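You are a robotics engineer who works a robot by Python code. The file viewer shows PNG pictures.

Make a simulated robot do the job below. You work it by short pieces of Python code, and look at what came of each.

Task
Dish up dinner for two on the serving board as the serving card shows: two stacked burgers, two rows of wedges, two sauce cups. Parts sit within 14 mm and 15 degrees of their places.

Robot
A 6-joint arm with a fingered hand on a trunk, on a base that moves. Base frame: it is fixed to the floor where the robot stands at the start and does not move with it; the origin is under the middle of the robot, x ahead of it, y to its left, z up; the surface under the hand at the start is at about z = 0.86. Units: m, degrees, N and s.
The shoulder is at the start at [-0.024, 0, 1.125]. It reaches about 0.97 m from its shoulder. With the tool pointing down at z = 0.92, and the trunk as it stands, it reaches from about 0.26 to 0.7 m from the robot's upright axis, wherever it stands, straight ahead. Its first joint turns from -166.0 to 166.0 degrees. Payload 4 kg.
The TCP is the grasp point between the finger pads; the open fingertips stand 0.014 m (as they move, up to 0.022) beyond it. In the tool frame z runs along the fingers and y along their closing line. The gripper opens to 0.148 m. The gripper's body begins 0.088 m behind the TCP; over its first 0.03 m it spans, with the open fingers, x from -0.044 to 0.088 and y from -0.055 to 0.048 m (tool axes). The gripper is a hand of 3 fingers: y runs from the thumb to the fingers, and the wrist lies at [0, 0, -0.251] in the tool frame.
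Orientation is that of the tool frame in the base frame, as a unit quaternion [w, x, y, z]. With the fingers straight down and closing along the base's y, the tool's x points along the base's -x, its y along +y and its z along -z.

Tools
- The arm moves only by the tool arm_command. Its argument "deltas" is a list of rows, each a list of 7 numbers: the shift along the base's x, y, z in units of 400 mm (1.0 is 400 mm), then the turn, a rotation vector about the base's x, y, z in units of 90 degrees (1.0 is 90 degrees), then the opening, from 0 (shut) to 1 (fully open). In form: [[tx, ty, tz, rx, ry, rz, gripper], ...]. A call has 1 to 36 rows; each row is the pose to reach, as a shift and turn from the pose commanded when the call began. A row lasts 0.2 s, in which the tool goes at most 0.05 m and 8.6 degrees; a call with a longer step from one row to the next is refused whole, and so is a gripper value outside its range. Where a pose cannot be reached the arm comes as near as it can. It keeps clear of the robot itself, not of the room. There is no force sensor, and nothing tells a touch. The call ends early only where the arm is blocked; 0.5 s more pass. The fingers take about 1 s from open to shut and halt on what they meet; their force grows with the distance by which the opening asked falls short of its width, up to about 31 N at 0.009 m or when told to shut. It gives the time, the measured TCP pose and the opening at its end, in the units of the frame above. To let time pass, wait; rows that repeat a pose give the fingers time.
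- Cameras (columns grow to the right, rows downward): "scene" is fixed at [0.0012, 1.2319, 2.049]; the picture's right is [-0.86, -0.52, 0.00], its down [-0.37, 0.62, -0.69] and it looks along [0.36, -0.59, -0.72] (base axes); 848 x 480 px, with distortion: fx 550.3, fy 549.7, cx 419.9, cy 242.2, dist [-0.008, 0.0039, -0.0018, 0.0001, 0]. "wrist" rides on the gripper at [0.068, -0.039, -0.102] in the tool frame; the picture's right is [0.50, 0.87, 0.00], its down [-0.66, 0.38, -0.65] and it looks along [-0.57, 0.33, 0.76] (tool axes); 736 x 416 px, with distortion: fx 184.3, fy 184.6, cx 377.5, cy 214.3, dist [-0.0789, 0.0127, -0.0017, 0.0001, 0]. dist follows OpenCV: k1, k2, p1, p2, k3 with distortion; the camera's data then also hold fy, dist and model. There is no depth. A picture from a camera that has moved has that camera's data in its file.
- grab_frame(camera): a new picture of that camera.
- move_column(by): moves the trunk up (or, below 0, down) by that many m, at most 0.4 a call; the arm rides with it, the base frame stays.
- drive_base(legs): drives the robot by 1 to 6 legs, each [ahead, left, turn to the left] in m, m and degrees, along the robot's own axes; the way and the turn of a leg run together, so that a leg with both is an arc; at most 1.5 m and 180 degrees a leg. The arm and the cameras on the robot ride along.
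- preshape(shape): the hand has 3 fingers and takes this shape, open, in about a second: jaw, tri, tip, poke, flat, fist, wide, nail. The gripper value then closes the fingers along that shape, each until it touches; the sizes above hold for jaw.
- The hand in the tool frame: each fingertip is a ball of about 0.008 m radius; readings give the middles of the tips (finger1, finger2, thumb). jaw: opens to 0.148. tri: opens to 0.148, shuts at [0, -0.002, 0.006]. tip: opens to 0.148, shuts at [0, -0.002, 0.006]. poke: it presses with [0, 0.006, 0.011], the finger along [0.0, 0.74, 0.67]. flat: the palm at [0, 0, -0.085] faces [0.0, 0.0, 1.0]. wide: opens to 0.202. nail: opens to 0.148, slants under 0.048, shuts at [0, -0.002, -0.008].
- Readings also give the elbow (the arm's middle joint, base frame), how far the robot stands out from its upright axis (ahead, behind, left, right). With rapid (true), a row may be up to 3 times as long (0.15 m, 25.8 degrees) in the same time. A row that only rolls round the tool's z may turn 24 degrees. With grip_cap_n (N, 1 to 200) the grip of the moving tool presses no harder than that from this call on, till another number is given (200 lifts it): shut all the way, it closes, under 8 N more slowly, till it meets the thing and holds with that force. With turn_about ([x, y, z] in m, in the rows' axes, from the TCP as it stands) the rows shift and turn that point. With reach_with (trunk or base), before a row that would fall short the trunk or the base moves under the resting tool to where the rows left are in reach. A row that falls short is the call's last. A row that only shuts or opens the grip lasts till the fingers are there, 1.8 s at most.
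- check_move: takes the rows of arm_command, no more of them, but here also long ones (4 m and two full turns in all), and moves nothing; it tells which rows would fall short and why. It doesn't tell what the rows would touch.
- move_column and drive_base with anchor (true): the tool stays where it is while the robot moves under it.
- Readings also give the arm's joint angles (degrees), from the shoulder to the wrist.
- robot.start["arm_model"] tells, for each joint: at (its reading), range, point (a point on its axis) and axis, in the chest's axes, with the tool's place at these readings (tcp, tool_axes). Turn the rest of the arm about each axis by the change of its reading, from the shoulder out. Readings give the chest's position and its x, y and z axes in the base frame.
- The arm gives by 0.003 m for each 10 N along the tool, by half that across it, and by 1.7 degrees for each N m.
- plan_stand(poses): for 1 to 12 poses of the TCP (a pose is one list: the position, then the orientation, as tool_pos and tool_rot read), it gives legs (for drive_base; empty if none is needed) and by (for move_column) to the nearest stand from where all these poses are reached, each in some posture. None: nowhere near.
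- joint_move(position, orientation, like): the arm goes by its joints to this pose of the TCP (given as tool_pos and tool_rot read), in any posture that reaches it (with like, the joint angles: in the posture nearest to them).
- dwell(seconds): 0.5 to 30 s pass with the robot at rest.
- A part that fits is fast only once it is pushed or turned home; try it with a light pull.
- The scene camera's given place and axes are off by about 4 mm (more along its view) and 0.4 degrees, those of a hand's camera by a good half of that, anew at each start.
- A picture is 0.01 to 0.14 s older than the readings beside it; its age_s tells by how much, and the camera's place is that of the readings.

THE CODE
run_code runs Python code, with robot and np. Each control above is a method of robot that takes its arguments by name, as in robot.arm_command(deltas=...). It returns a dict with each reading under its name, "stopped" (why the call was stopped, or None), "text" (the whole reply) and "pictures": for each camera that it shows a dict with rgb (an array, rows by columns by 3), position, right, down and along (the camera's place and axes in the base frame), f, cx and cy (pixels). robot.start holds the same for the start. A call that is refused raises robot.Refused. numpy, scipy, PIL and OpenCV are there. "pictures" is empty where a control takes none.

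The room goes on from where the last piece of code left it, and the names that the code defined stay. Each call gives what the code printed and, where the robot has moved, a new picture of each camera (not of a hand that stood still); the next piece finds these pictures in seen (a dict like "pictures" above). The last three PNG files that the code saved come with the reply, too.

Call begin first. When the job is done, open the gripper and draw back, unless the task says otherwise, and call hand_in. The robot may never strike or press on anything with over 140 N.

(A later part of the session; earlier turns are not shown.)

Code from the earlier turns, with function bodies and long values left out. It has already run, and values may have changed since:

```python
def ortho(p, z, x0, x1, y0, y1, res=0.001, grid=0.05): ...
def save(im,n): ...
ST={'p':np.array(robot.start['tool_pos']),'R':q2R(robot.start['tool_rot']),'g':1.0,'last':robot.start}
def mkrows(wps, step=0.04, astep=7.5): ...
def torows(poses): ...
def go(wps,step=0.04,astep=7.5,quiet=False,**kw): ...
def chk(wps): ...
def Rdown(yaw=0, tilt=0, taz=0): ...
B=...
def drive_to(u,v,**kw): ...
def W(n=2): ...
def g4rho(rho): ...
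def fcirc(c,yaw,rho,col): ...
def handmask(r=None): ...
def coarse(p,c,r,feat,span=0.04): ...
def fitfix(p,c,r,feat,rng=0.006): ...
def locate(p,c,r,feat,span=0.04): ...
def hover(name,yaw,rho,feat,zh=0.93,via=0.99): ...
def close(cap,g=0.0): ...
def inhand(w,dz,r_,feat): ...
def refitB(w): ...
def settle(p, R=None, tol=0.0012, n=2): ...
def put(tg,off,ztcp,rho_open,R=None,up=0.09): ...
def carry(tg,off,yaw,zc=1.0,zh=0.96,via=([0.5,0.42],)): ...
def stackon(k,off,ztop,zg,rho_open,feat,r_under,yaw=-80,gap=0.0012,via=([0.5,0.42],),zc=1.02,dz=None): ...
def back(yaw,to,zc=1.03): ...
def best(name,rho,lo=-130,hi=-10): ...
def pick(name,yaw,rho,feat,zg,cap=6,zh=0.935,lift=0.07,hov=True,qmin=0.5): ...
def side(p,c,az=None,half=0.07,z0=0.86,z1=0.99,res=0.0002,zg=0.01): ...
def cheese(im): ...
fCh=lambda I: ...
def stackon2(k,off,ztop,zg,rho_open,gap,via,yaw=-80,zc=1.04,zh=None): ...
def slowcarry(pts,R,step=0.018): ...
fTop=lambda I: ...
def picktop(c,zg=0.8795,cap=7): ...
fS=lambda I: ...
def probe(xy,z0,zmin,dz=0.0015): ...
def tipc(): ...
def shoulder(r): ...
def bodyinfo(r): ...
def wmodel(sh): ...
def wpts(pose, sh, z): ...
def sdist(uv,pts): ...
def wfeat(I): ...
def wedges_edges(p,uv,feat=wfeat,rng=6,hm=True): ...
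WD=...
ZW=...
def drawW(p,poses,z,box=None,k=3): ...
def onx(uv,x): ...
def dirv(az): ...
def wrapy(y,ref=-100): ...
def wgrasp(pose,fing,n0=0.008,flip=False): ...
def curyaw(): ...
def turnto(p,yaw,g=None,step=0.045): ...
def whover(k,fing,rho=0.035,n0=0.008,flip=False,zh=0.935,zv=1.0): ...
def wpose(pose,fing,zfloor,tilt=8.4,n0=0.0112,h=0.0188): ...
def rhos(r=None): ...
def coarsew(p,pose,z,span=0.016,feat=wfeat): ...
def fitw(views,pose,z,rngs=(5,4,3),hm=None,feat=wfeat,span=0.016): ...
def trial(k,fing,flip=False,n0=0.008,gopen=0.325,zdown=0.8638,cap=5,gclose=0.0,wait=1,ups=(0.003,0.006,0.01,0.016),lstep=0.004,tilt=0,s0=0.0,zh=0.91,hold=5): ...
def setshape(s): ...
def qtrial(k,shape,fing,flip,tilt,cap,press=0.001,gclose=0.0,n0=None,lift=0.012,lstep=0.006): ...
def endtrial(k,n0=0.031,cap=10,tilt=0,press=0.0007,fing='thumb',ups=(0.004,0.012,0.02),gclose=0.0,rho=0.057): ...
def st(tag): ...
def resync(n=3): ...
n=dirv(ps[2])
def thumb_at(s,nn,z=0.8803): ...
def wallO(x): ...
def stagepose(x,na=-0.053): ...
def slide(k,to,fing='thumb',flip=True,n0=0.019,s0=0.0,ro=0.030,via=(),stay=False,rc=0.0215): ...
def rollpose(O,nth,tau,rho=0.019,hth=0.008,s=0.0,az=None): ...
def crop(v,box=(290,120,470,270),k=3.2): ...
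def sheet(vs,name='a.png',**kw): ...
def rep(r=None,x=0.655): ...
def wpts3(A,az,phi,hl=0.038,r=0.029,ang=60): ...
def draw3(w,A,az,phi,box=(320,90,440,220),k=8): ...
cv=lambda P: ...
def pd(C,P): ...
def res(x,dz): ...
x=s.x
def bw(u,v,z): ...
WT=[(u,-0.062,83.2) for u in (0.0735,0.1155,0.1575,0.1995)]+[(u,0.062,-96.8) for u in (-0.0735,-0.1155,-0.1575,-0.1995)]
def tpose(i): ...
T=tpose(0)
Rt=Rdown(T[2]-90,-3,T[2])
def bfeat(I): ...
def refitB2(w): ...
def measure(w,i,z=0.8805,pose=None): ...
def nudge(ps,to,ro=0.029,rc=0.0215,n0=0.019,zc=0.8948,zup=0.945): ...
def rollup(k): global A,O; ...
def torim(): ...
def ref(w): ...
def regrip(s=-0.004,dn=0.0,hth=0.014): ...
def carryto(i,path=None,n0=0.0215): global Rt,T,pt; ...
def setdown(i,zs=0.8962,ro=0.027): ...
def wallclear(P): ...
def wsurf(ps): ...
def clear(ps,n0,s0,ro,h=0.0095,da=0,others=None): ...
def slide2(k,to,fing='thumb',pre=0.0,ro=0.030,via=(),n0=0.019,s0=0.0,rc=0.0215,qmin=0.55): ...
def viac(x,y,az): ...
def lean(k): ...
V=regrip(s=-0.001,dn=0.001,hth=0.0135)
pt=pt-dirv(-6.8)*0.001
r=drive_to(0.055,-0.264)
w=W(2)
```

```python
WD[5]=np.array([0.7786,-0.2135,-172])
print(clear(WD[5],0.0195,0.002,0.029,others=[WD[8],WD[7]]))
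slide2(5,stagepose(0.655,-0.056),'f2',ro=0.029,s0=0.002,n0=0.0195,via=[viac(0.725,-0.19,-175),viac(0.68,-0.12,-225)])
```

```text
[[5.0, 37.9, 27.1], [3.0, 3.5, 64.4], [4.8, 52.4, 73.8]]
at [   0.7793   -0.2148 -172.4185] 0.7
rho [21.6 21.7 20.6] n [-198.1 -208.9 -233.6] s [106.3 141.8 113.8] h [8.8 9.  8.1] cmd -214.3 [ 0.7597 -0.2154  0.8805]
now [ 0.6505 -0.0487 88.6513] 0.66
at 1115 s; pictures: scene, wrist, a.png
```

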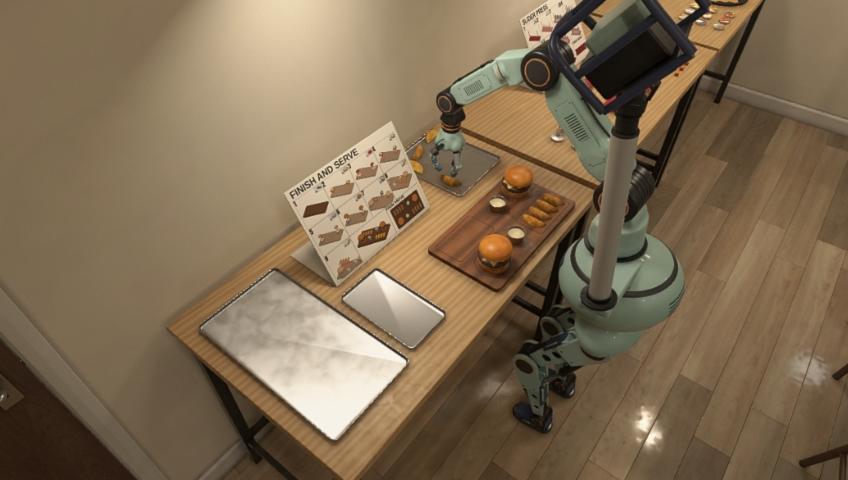

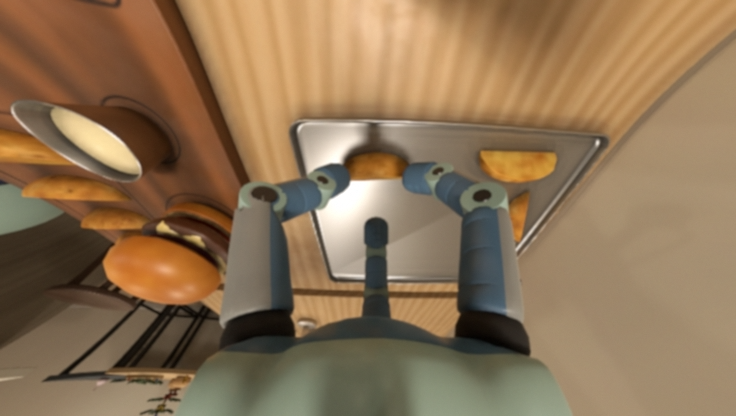

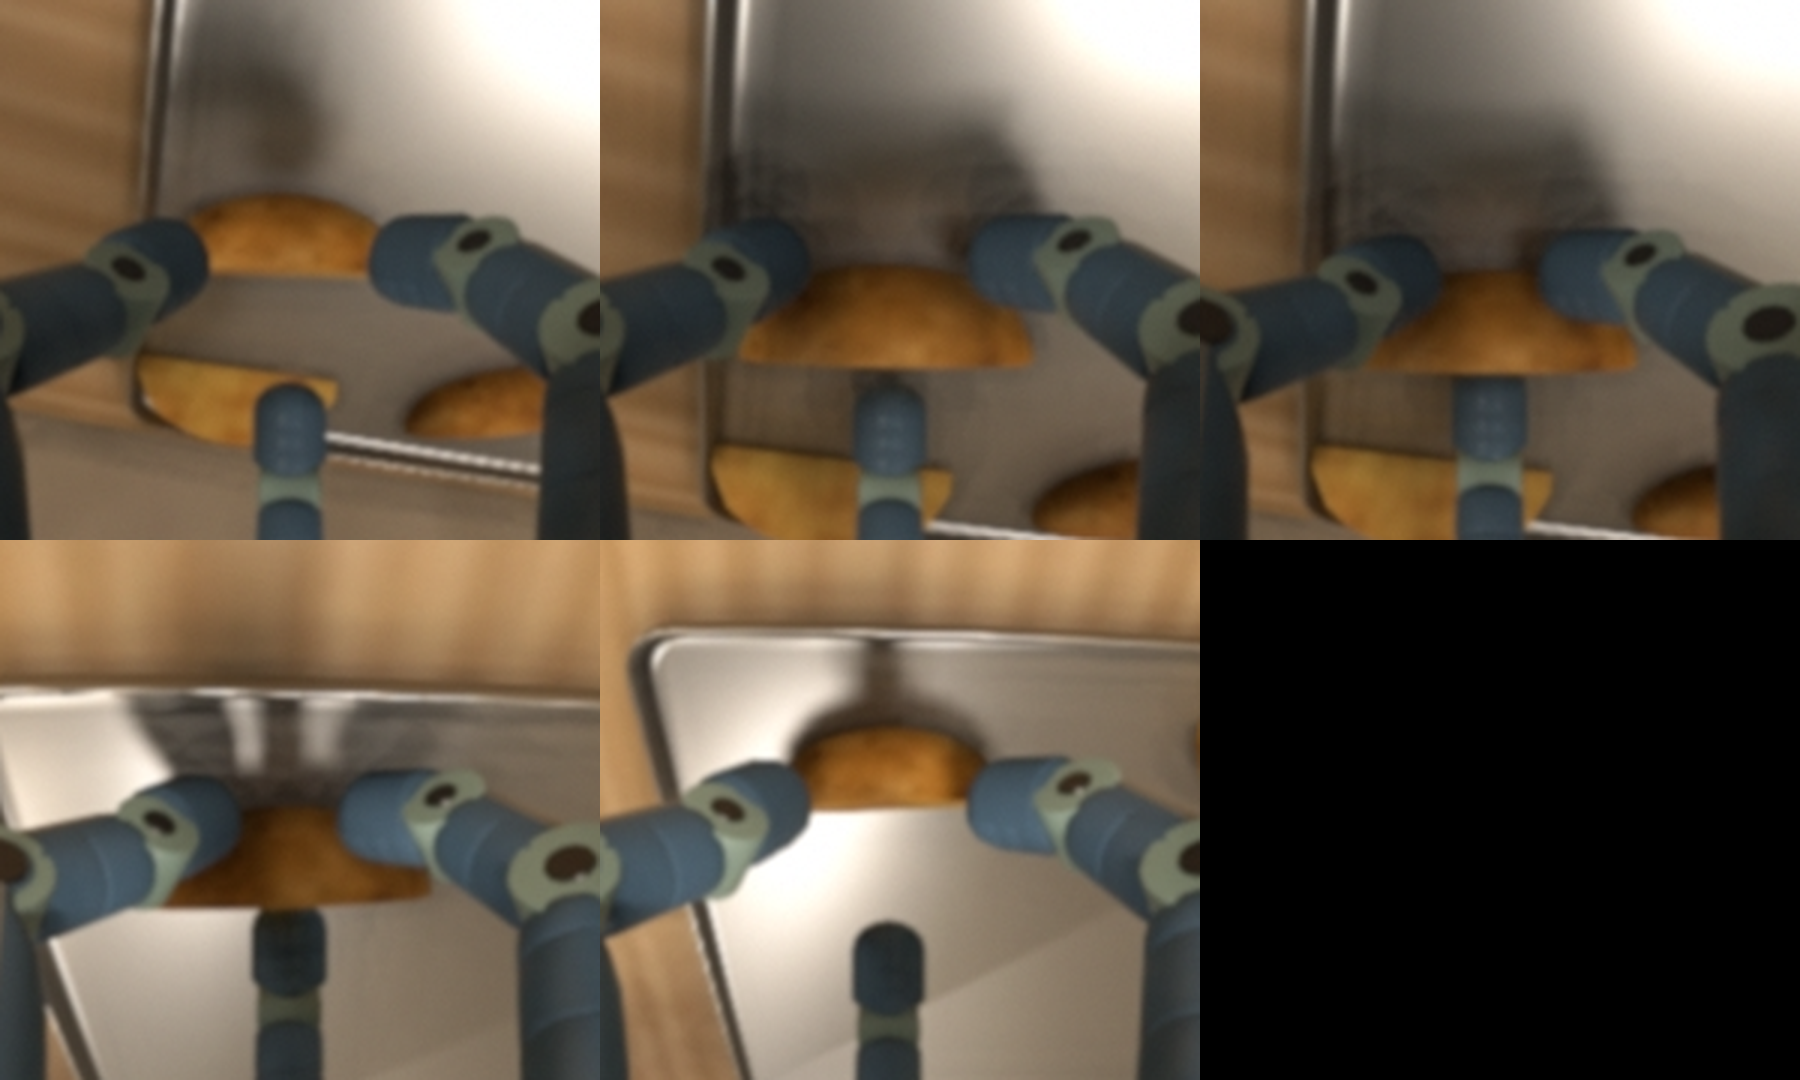

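```python
lean(5)
```

```text
at [ 0.6522 -0.0501 91.5786] 0.78
s 0.0010820509026634847 na -0.05672377374805871
rho [19.2 19.9 19.9] n [-30.1 -28.3 -59.2] s [-16.6  16.7   0.4] h [10.7 11.3 10.4] cmd -38.7 [ 0.6534 -0.0321  0.8795]
rho [19.4 19.  19.9] n [-31.6 -31.7 -61.3] s [-14.9  17.8   1.8] h [14.3 14.2  9.4] cmd -42.1 [ 0.6532 -0.0355  0.8822]
rho [19.4 19.  19.9] n [-35.5 -36.5 -63.9] s [-14.7  18.5   2. ] h [18.1 17.4  8.2] cmd -45.9 [ 0.653  -0.0393  0.8846]
rho [19.4 19.  19.5] n [-39.1 -40.  -65.4] s [-15.1  18.1   1.8] h [23.2 22.5  9.4] cmd -49.8 [ 0.6527 -0.0432  0.8867]
rho [20.  19.  19.5] n [-23.3 -24.2 -48.5] s [-16.1  18.    1.5] h [25.1 24.7  9.8] cmd -33.6 [ 0.6538 -0.027   0.8876]
rho [20.  19.  19.5] n [ -6.2  -7.1 -31.4] s [-16.8  17.3   0.9] h [24.4 24.   9.1] cmd -17.6 [ 0.6549 -0.0111  0.8876]
rho [19.1 18.8 19.8] n [ -0.8  -0.6 -24.5] s [-15.3  18.1   2.2] h [25.6 26.   9.8] cmd -8.5 [ 0.6555 -0.002   0.8869]
rho [22.7 22.5 22.4] n [  1.8   2.2 -26.5] s [-18.1  21.9   1.8] h [25.  24.9  8.5] cmd -8.5 [ 0.6555 -0.002   0.8869]
rho [30.9 30.2 31.2] n [ 15.9  15.5 -30.3] s [-25.3  28.2   1.6] h [46.9 45.8 46. ] cmd 0.0 [0.6561 0.0065 0.916 ]
at 1133 s; pictures: scene, wrist, a.png
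```

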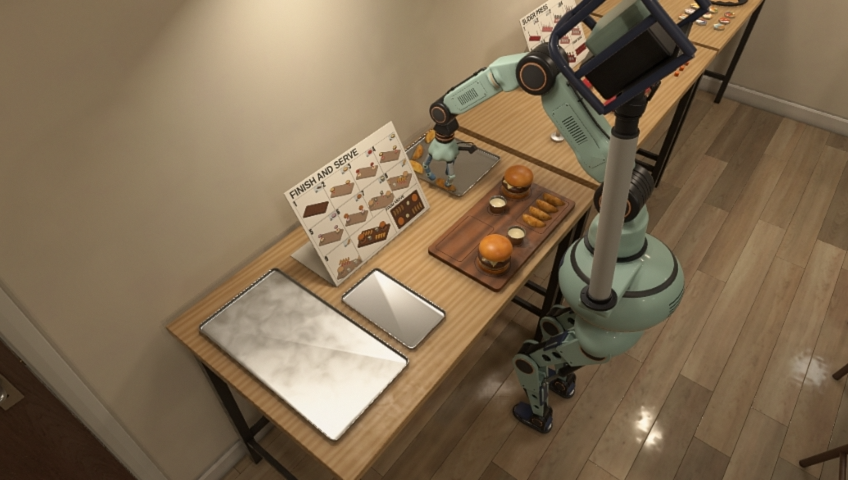

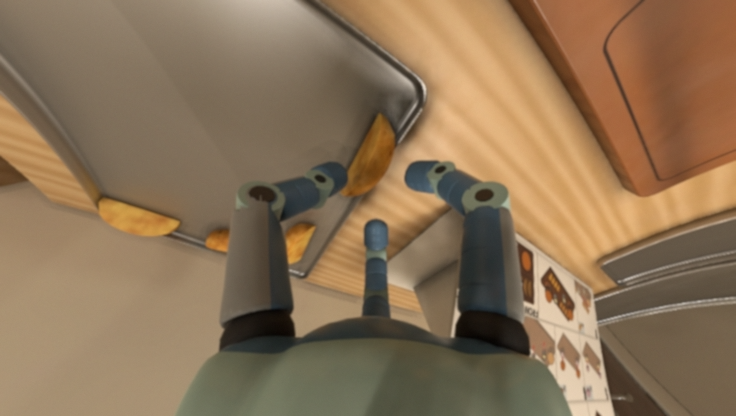

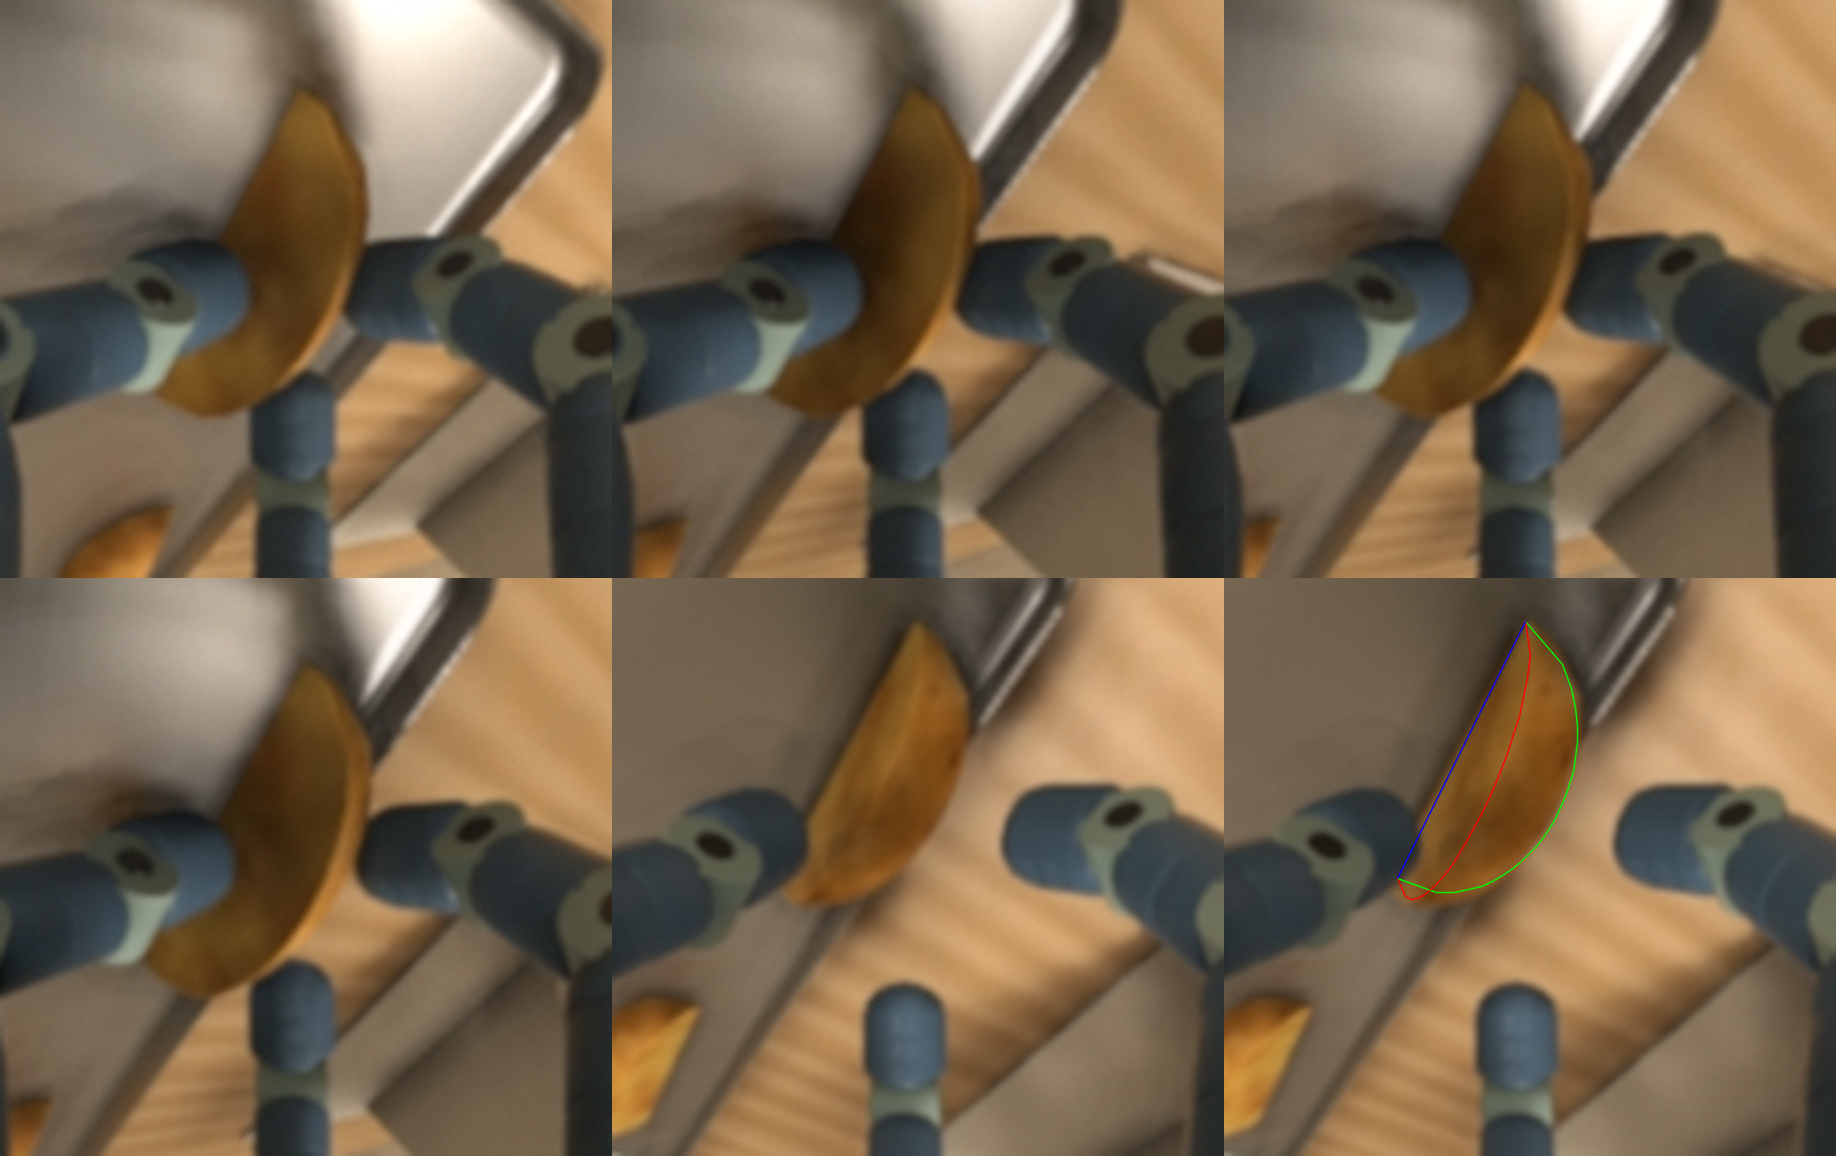

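```python
V=regrip(s=-0.003,dn=0.0005,hth=0.0137); sheet(V,box=(290,100,470,270),k=3.4)
```

```text
rho [34.2 34.1 34.5] n [ 17.4  16.7 -34.4] s [-31.6  27.7  -2.1] h [10.5 10.7 13.5] cmd 0.8 [0.6531 0.0075 0.883 ]
rho [19.6 22.1 23.8] n [  9.9  10.8 -23.8] s [-19.3  16.9  -2.2] h [12.3 12.8 13.2] cmd 0.8 [0.6531 0.0075 0.883 ]
rho [19.6 21.1 22.6] n [ 10.3  11.3 -22.2] s [-18.2  16.8  -1.5] h [12.3 13.2 13.3] cmd 0.8 [0.6531 0.0075 0.883 ]
rho [19.6 21.1 23.3] n [ 10.4  11.4 -22.8] s [-18.2  16.8  -1.6] h [12.3 13.2 13.2] cmd 0.8 [0.6531 0.0075 0.883 ]
rho [19.2 19.7 21.3] n [  9.8   9.5 -22. ] s [-18.7  14.2  -2.4] h [16.2 17.5 18. ] cmd 0.8 [0.6531 0.0075 0.887 ]
rho [19.2 20.2 21.3] n [ 10.3  10.6 -21.4] s [-17.9  15.3  -1.5] h [31.3 31.6 33.1] cmd 0.8 [0.6531 0.0075 0.903 ]
rho [20.  20.2 21.3] n [  9.6  10.6 -21.3] s [-19.4  15.2  -1.7] h [31.2 31.7 33.2] cmd 0.8 [0.6531 0.0075 0.903 ]
at 1141 s; pictures: scene, wrist, a.png
```

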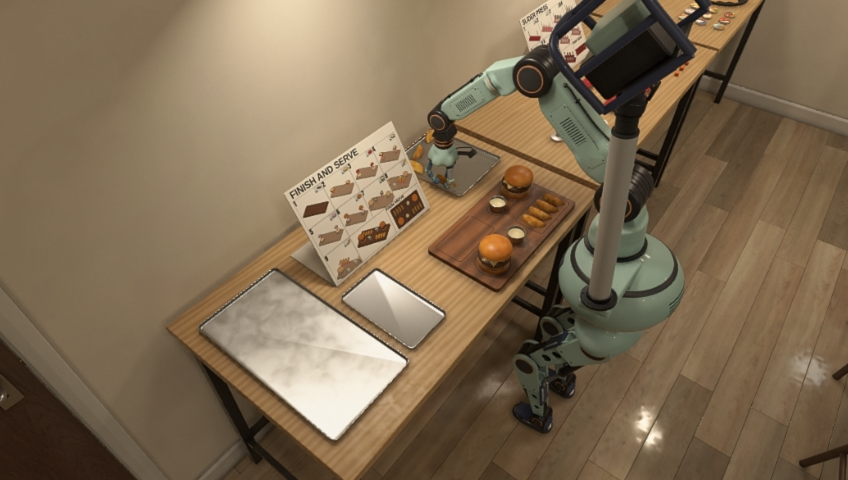

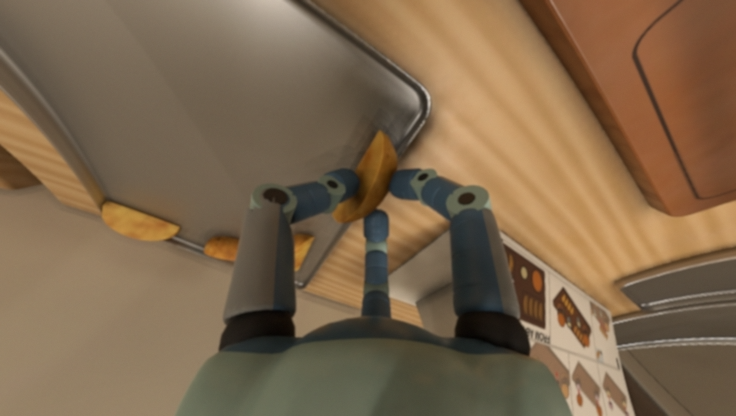

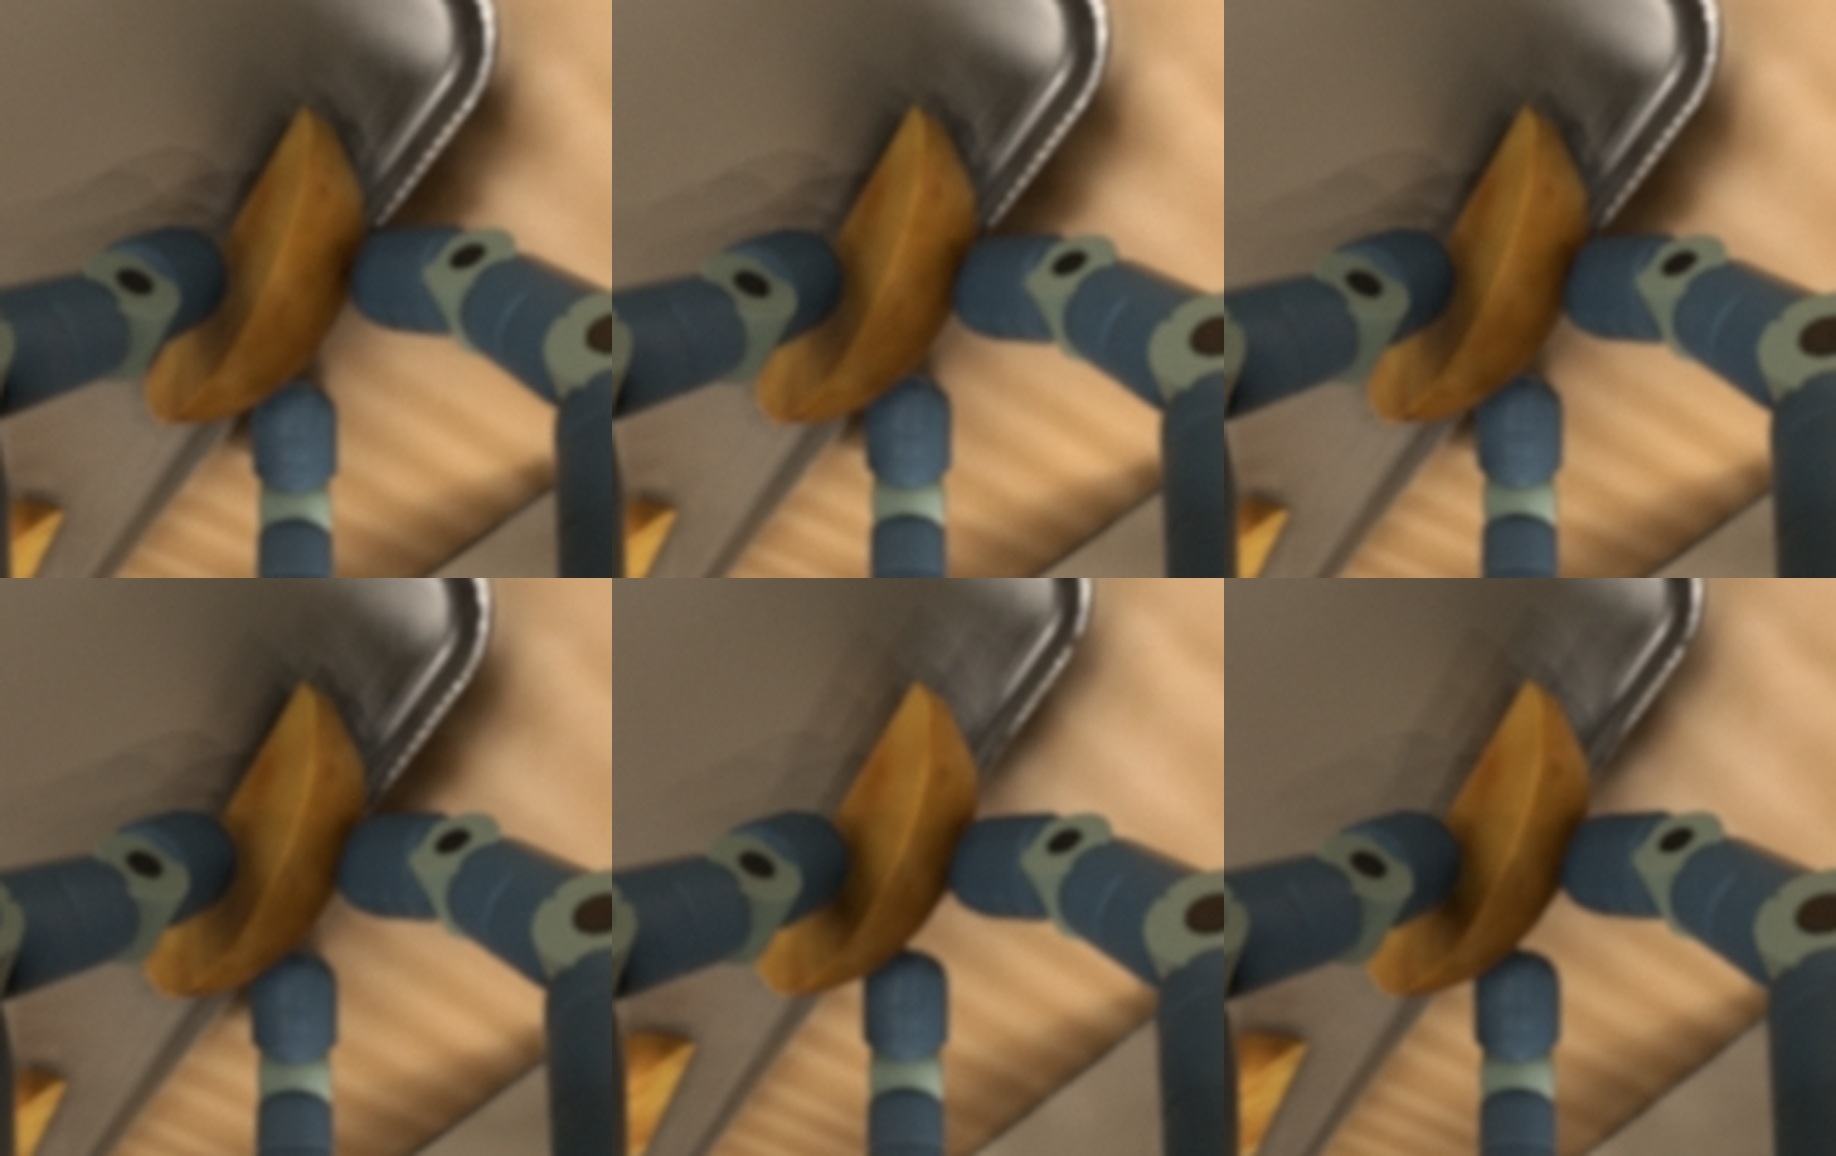

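```python
def carryfar(i,n0=0.0218,ds=0.0):
    global T,Rt,pt
    T=tpose(i); Rt=Rdown(wrapy(T[2]-90),-3,T[2]); pt=np.r_[T[:2],0]+dirv(T[2])*n0+dirv(-6.8)*ds
    Rm=Rdown(-95,-3,-5); u=WT[i][0]+n0
    P1=[np.r_[ST['p'][:2],0.915],bw(0.02,0.205,0.925)]; P2=[bw(-0.015,0.17,0.93)]; P3=[bw(u*0.8-0.01,0.14,0.94),pt+[0,0,0.94],pt+[0,0,0.915]]
    rc=chk([(P1[-1],Rm,None),(P2[-1],Rt,None)]+[(p,Rt,None) for p in P3]+[(pt+[0,0,0.897],Rt,None)]); assert 'every row' in rc['text']
    slowcarry(P1,Rm,step=0.014); print(rhos().round(4)); assert rhos().mean()>0.018
    slowcarry(P2,Rt,step=0.014); print(rhos().round(4)); assert rhos().mean()>0.018
    slowcarry(P3,Rt,step=0.014); print(rhos().round(4)); assert rhos().mean()>0.018
carryfar(4,ds=0.001); w=W(2); x,n,rs=refitB2(w); print((x[:2]-B[:2])*1000,n,rs)
w=setdown(4,zs=0.8965); ps=measure(w,4)
```

```text
would fall short: row 8, 9, 10, 11, 12 (row 8: joint 6 at its end (1 is at the shoulder); short by 0.002 m and 85.0 degrees; another posture of the arm reaches the last pose; with reach_with the robot looks for a place from which the rows are in reach)
fingertips at the last pose, as now bent (base frame): [[0.486, 0.101, 0.891], [0.452, 0.104, 0.891], [0.473, 0.134, 0.893]]
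Traceback (most recent call last):
  File "code123", line 10, in <module>
    carryfar(4,ds=0.001); w=W(2); x,n,rs=refitB2(w); print((x[:2]-B[:2])*1000,n,rs)
    ~~~~~~~~^^^^^^^^^^^^
  File "code123", line 6, in carryfar
    rc=chk([(P1[-1],Rm,None),(P2[-1],Rt,None)]+[(p,Rt,None) for p in P3]+[(pt+[0,0,0.897],Rt,None)]); assert 'every row' in rc['text']
                                                                                                             ^^^^^^^^^^^^^^^^^^^^^^^^^
AssertionError
at 1141 s; pictures: scene, wrist
```

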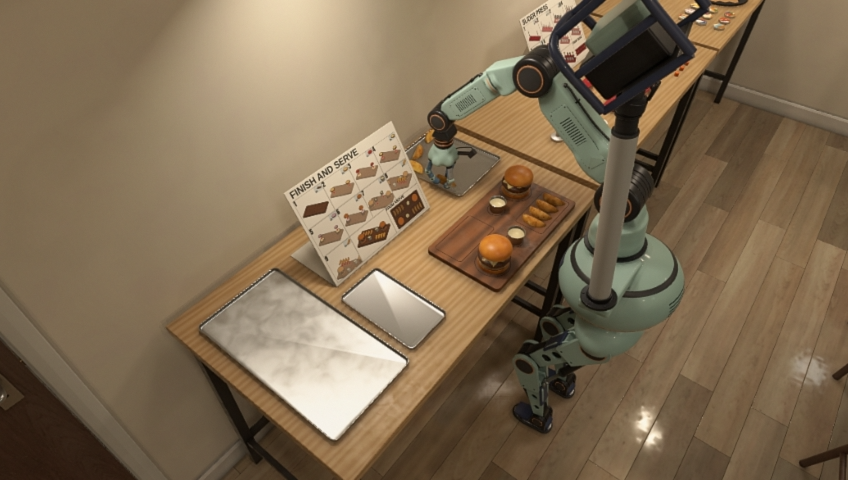

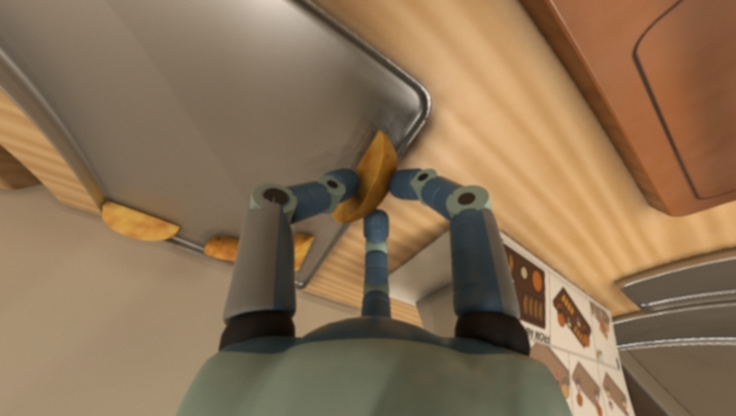

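```python
def carryfar(i,n0=0.0218,ds=0.0):
    global T,Rt,pt
    T=tpose(i); Rt=Rdown(wrapy(T[2]-90),-3,T[2]); pt=np.r_[T[:2],0]+dirv(T[2])*n0+dirv(-6.8)*ds
    Rm=Rdown(-95,-3,-5); u=WT[i][0]+n0
    P1=[np.r_[ST['p'][:2],0.915],bw(0.02,0.205,0.925)]; P2=[bw(-0.015,0.17,0.93)]; P3=[bw(u*0.8-0.01,0.14,0.94),pt+[0,0,0.94],pt+[0,0,0.915]]
    rc=chk([(P1[-1],Rm,None)]); assert 'every row' in rc['text']
    slowcarry(P1,Rm,step=0.014); print(rhos().round(4)); assert rhos().mean()>0.018
    rc=chk([(P2[-1],Rt,None)]+[(p,Rt,None) for p in P3]+[(pt+[0,0,0.897],Rt,None)]); assert 'every row' in rc['text']
    slowcarry(P2,Rt,step=0.014); print(rhos().round(4)); assert rhos().mean()>0.018
    slowcarry(P3,Rt,step=0.014); print(rhos().round(4)); assert rhos().mean()>0.018
carryfar(4,ds=0.001); w=W(2); x,n,rs=refitB2(w); print((x[:2]-B[:2])*1000,n,rs)
w=setdown(4,zs=0.8965); ps=measure(w,4)
```

```text
every row is in reach
fingertips at the last pose, as now bent (base frame): [[0.613, 0.04, 0.919], [0.611, 0.006, 0.919], [0.58, 0.026, 0.921]]
carried [0.6035, 0.0228, 0.9252] w 0.0296 -> 0.0297 j [-3.5, 28.4, 0.0, 102.0, -0.5, 45.0, 2.3]
[0.0179 0.0202 0.0213]
every row is in reach
fingertips at the last pose, as now bent (base frame): [[0.485, 0.101, 0.891], [0.452, 0.104, 0.891], [0.473, 0.134, 0.893]]
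carried [0.574, 0.062, 0.9305] w 0.0297 -> 0.0297 j [-6.5, 22.8, 0.0, 111.8, 3.8, 37.6, 93.5]
[0.0192 0.0202 0.0213]
carried [0.4704, 0.1125, 0.9131] w 0.0297 -> 0.0297 j [-14.5, 15.1, 0.0, 131.4, 2.9, 25.4, 101.7]
[0.0192 0.0202 0.0213]
[-1.6241  0.3923] 70 0.6314455374556993
err [ 0.1  0.4 -1.9]
[0.4713, 0.1106, 0.8972] [0.0182 0.0202 0.021 ] [0.0124 0.0131 0.0144]
[0.0263 0.0264 0.0274]
slot 4 q 1.0 du,dv mm -0.5 -0.7 daz -1.3 board shift [-0.5  0.8] 84 0.15
at 1158 s; pictures: scene, wrist, a.png
```

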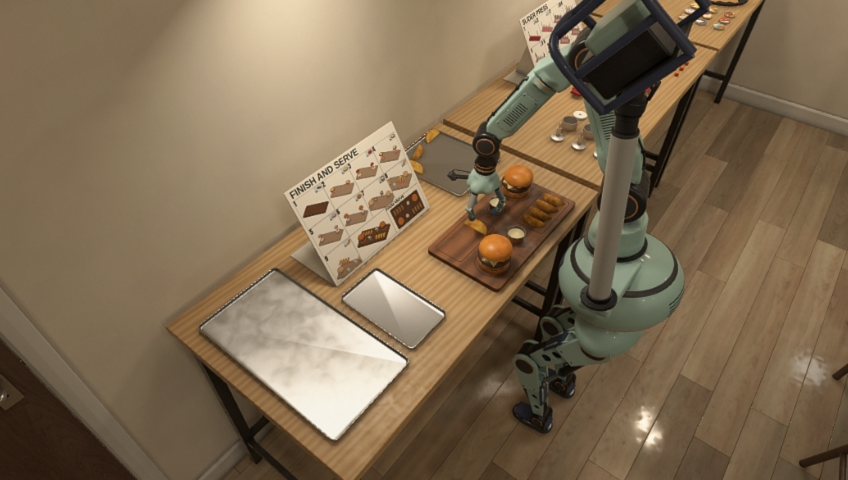

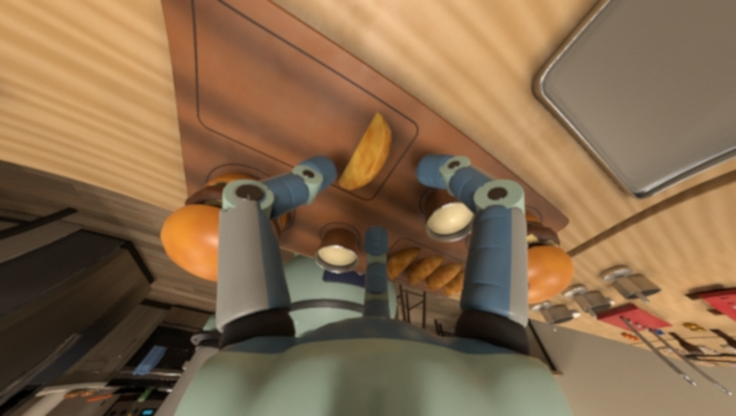

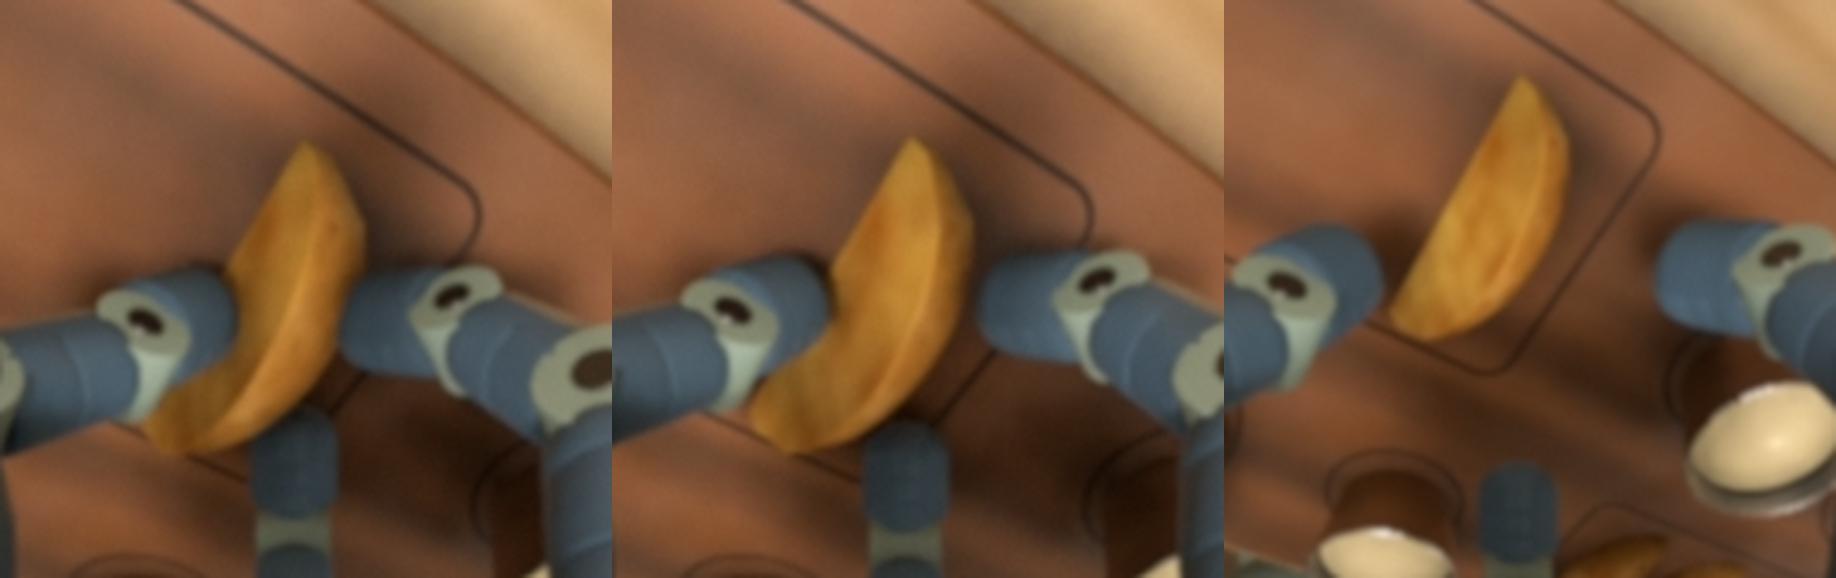

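```python
WD.pop(5,None)
go([(np.r_[ST['p'][:2],1.0],None,g4rho(0.03),0.03),([0.56,0.0,1.0],None,None,0.04)],quiet=True)
turnto([0.70,-0.12,0.98],-20)
def tpos(ps,fing,tilt,taz,n0=0.019,s0=0.0,ro=0.030,h=0.0095):
    # TCP pose so that the middle of the tips is over the cage centre and the lowest tip is h above the tray floor
    c,yaw=wgrasp(np.array(ps,float),fing,n0,True); c=c+dirv(ps[2]-90)*s0; R=Rdown(yaw,tilt,taz)
    tp=R.apply([[ro*0.866,ro*0.5,0.006],[-ro*0.866,ro*0.5,0.006],[0,-ro,0.006]])
    p=c-tp.mean(0); p[2]=0.865+h-tp[:,2].min(); return p,R,p+tp
for k,f in ((7,'f2'),(8,'thumb')):
    for tilt in (6,8,10,13,16,19):
        p,R,tp=tpos(WD[k],f,tilt,-15 if k==7 else -20)
        rc=robot.check_move(deltas=torows(mkrows([(p+[0,0,0.05],R,None),(p,R,None)],0.12,25))); print(k,tilt,rc['text'][:90].split('\n')[0],((tp[:,2]-0.865)*1000).round(1))
w=W(2); save(ortho(w,0.8614,0.72,0.96,-0.32,0.04,0.0004,grid=0.02),'a.png')
```

```text
7 6 every row is in reach [ 9.5 14.9 12.6]
7 8 every row is in reach [ 9.5 16.7 13.6]
7 10 every row is in reach [ 9.5 18.5 14.6]
7 13 every row is in reach [ 9.5 21.2 16.1]
7 16 every row is in reach [ 9.5 23.8 17.6]
7 19 every row is in reach [ 9.5 26.4 19.1]
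8 6 would fall short: row 3, 4 (row 3: the arm is stretched; short by 0.046 m and 18.0 degrees [13.2 14.8  9.5]
8 8 would fall short: row 3, 4 (row 3: the arm is stretched; short by 0.036 m and 14.0 degrees [14.4 16.5  9.5]
8 10 would fall short: row 3, 4 (row 3: the arm is stretched; short by 0.026 m and 10.0 degrees [15.6 18.3  9.5]
8 13 would fall short: row 3 (row 3: the arm is stretched; short by 0.006 m and 2.0 degrees; no [17.5 20.9  9.5]
8 16 every row is in reach [19.3 23.5  9.5]
8 19 every row is in reach [21.  26.   9.5]
at 1164 s; pictures: scene, wrist, a.png
```

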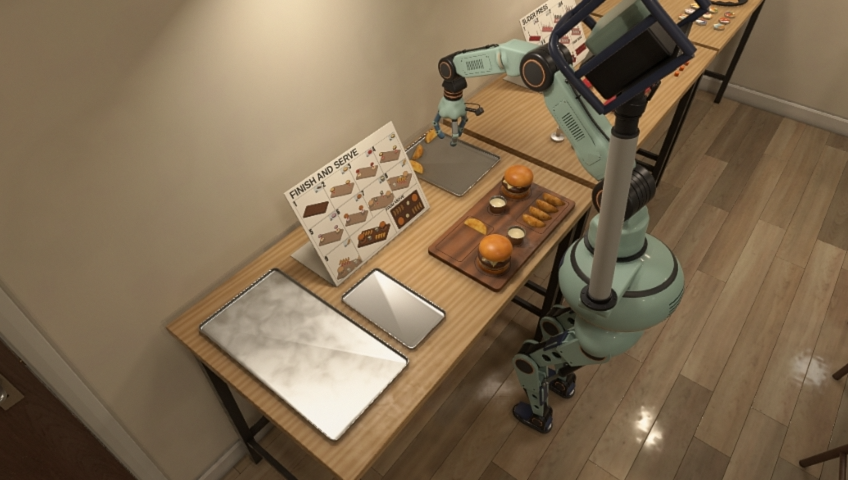

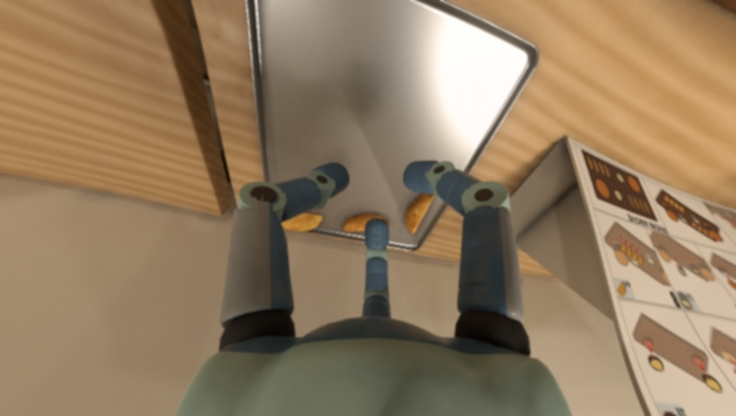

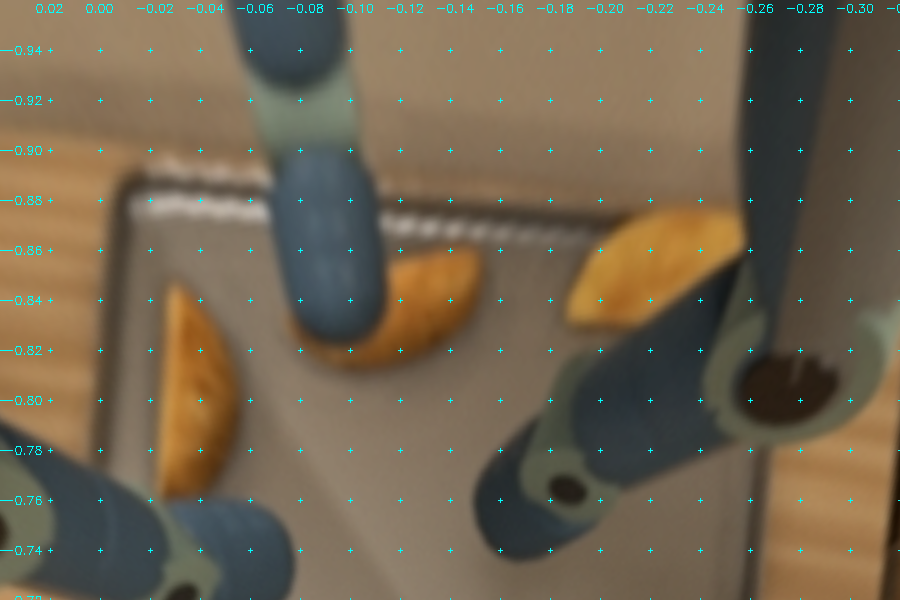

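```python
def slide3(k,to,fing,tilt,taz,via,ro=0.030,rc=0.0225,qmin=0.5):
    p,R,tp=tpos(WD[k],fing,tilt,taz,ro=ro)
    go([(p+[-0.03,0,0.07],R,g4rho(ro),0.025),(p+[-0.005,0,0.05],None,None,0.015)],quiet=True)
    w=W(2); ps,q=fitw([w],WD[k],ZW,span=0.004); print('at',ps,q); assert q>qmin; V=[w]
    p,R,tp=tpos(ps,fing,tilt,taz,ro=ro)
    go([(p+[0,0,0.03],R,None,0.01),(p,None,None,0.006)],quiet=True); V.append(W(1))
    go([(None,None,g4rho(rc))],quiet=True,grip_cap_n=3); rep(); V.append(W(1))
    for v,t in via+[(to,0)]:
        p,R,tp=tpos(v,fing,t,taz,ro=rc); go([(p,R,None,0.007)],astep=5,quiet=True)
        if t==0 and len(V)==3: go([(None,None,g4rho(0.0215))],quiet=True); V.append(W(1))
    WD[k]=np.array(to,float); V.append(W(1))
    go([(None,None,g4rho(ro))],quiet=True); go([([p[0],p[1],0.93],None,None,0.012)],quiet=True)
    w=W(1); ps,q=fitw([w],to,ZW,span=0.008); print('now',ps,q); WD[k]=ps; V.append(w)
    sheet(V,box=(280,90,480,270),k=3)
WD[7]=np.array([0.8362,-0.1142,-161])
slide3(7,stagepose(0.655,-0.056),'f2',7,-15,[(viac(0.79,-0.128,-161),6),(viac(0.74,-0.135,-170),0),(viac(0.68,-0.10,-235),0)])
```

```text
at [   0.8371   -0.1128 -165.7219] 0.5
Traceback (most recent call last):
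  File "code126", line 16, in <module>
    slide3(7,stagepose(0.655,-0.056),'f2',7,-15,[(viac(0.79,-0.128,-161),6),(viac(0.74,-0.135,-170),0),(viac(0.68,-0.10,-235),0)])
    ~~~~~~^^^^^^^^^^^^^^^^^^^^^^^^^^^^^^^^^^^^^^^^^^^^^^^^^^^^^^^^^^^^^^^^^^^^^^^^^^^^^^^^^^^^^^^^^^^^^^^^^^^^^^^^^^^^^^^^^^^^^^^^
  File "code126", line 4, in slide3
    w=W(2); ps,q=fitw([w],WD[k],ZW,span=0.004); print('at',ps,q); assert q>qmin; V=[w]
                                                                         ^^^^^^
AssertionError
at 1166 s; pictures: scene, wrist
```

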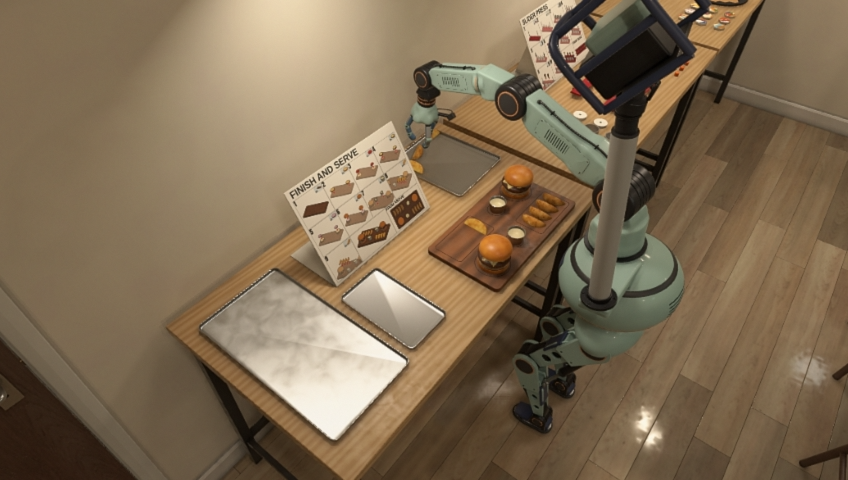

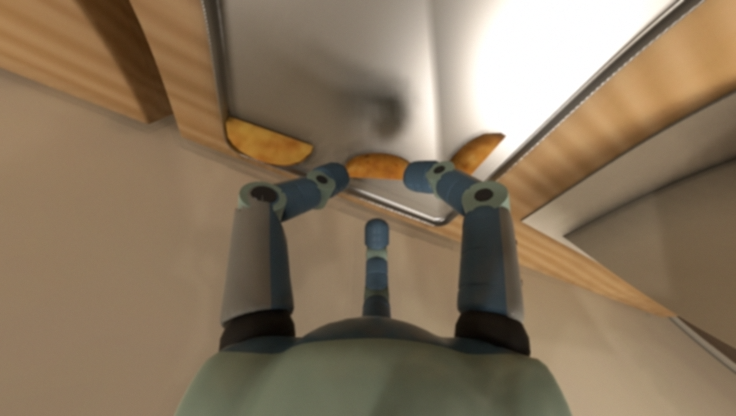

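```python
def slide3(k,to,fing,tilt,taz,via,ro=0.030,rc=0.0225):
    ps=WD[k]; p,R,tp=tpos(ps,fing,tilt,taz,ro=ro); V=[W(1)]
    go([(p+[0,0,0.03],R,g4rho(ro),0.01),(p,None,None,0.006)],quiet=True); V.append(W(1))
    go([(None,None,g4rho(rc))],quiet=True,grip_cap_n=3); rep(); V.append(W(1))
    for v,t in via+[(to,0)]:
        p,R,tp=tpos(v,fing,t,taz,ro=rc); go([(p,R,None,0.007)],astep=5,quiet=True)
        if t==0 and len(V)==3: go([(None,None,g4rho(0.0215))],quiet=True); V.append(W(1))
    WD[k]=np.array(to,float); V.append(W(1))
    go([(None,None,g4rho(ro))],quiet=True); go([([p[0],p[1],0.93],None,None,0.012)],quiet=True)
    w=W(1); ps,q=fitw([w],to,ZW,span=0.008); print('now',ps,q); WD[k]=ps; V.append(w)
    sheet(V,box=(280,90,480,270),k=3)
w8=W(2)
print(fitw([w8],WD[8],ZW,span=0.004,hm=True),fitw([w8],WD[6],ZW,span=0.004,hm=True))
WD[7]=np.array([0.8364,-0.1138,-162])
slide3(7,stagepose(0.655,-0.056),'f2',7,-15,[(viac(0.79,-0.128,-162),6),(viac(0.74,-0.135,-170),0),(viac(0.68,-0.10,-235),0)])
```

```text
(array([ 0.8218, -0.2216, -2.1938]), 0.34) (array([  0.7907,  -0.029 , -99.2297]), 0.18)
rho [22.3 21.3 21.4] n [-103.3 -108.4 -137.7] s [154.1 191.6 169.1] h [11.9 15.6 13.1] cmd -114.7 [ 0.8176 -0.1195  0.8837]
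now [ 0.6493 -0.0513 85.5698] 0.68
at 1180 s; pictures: scene, wrist, a.png
```

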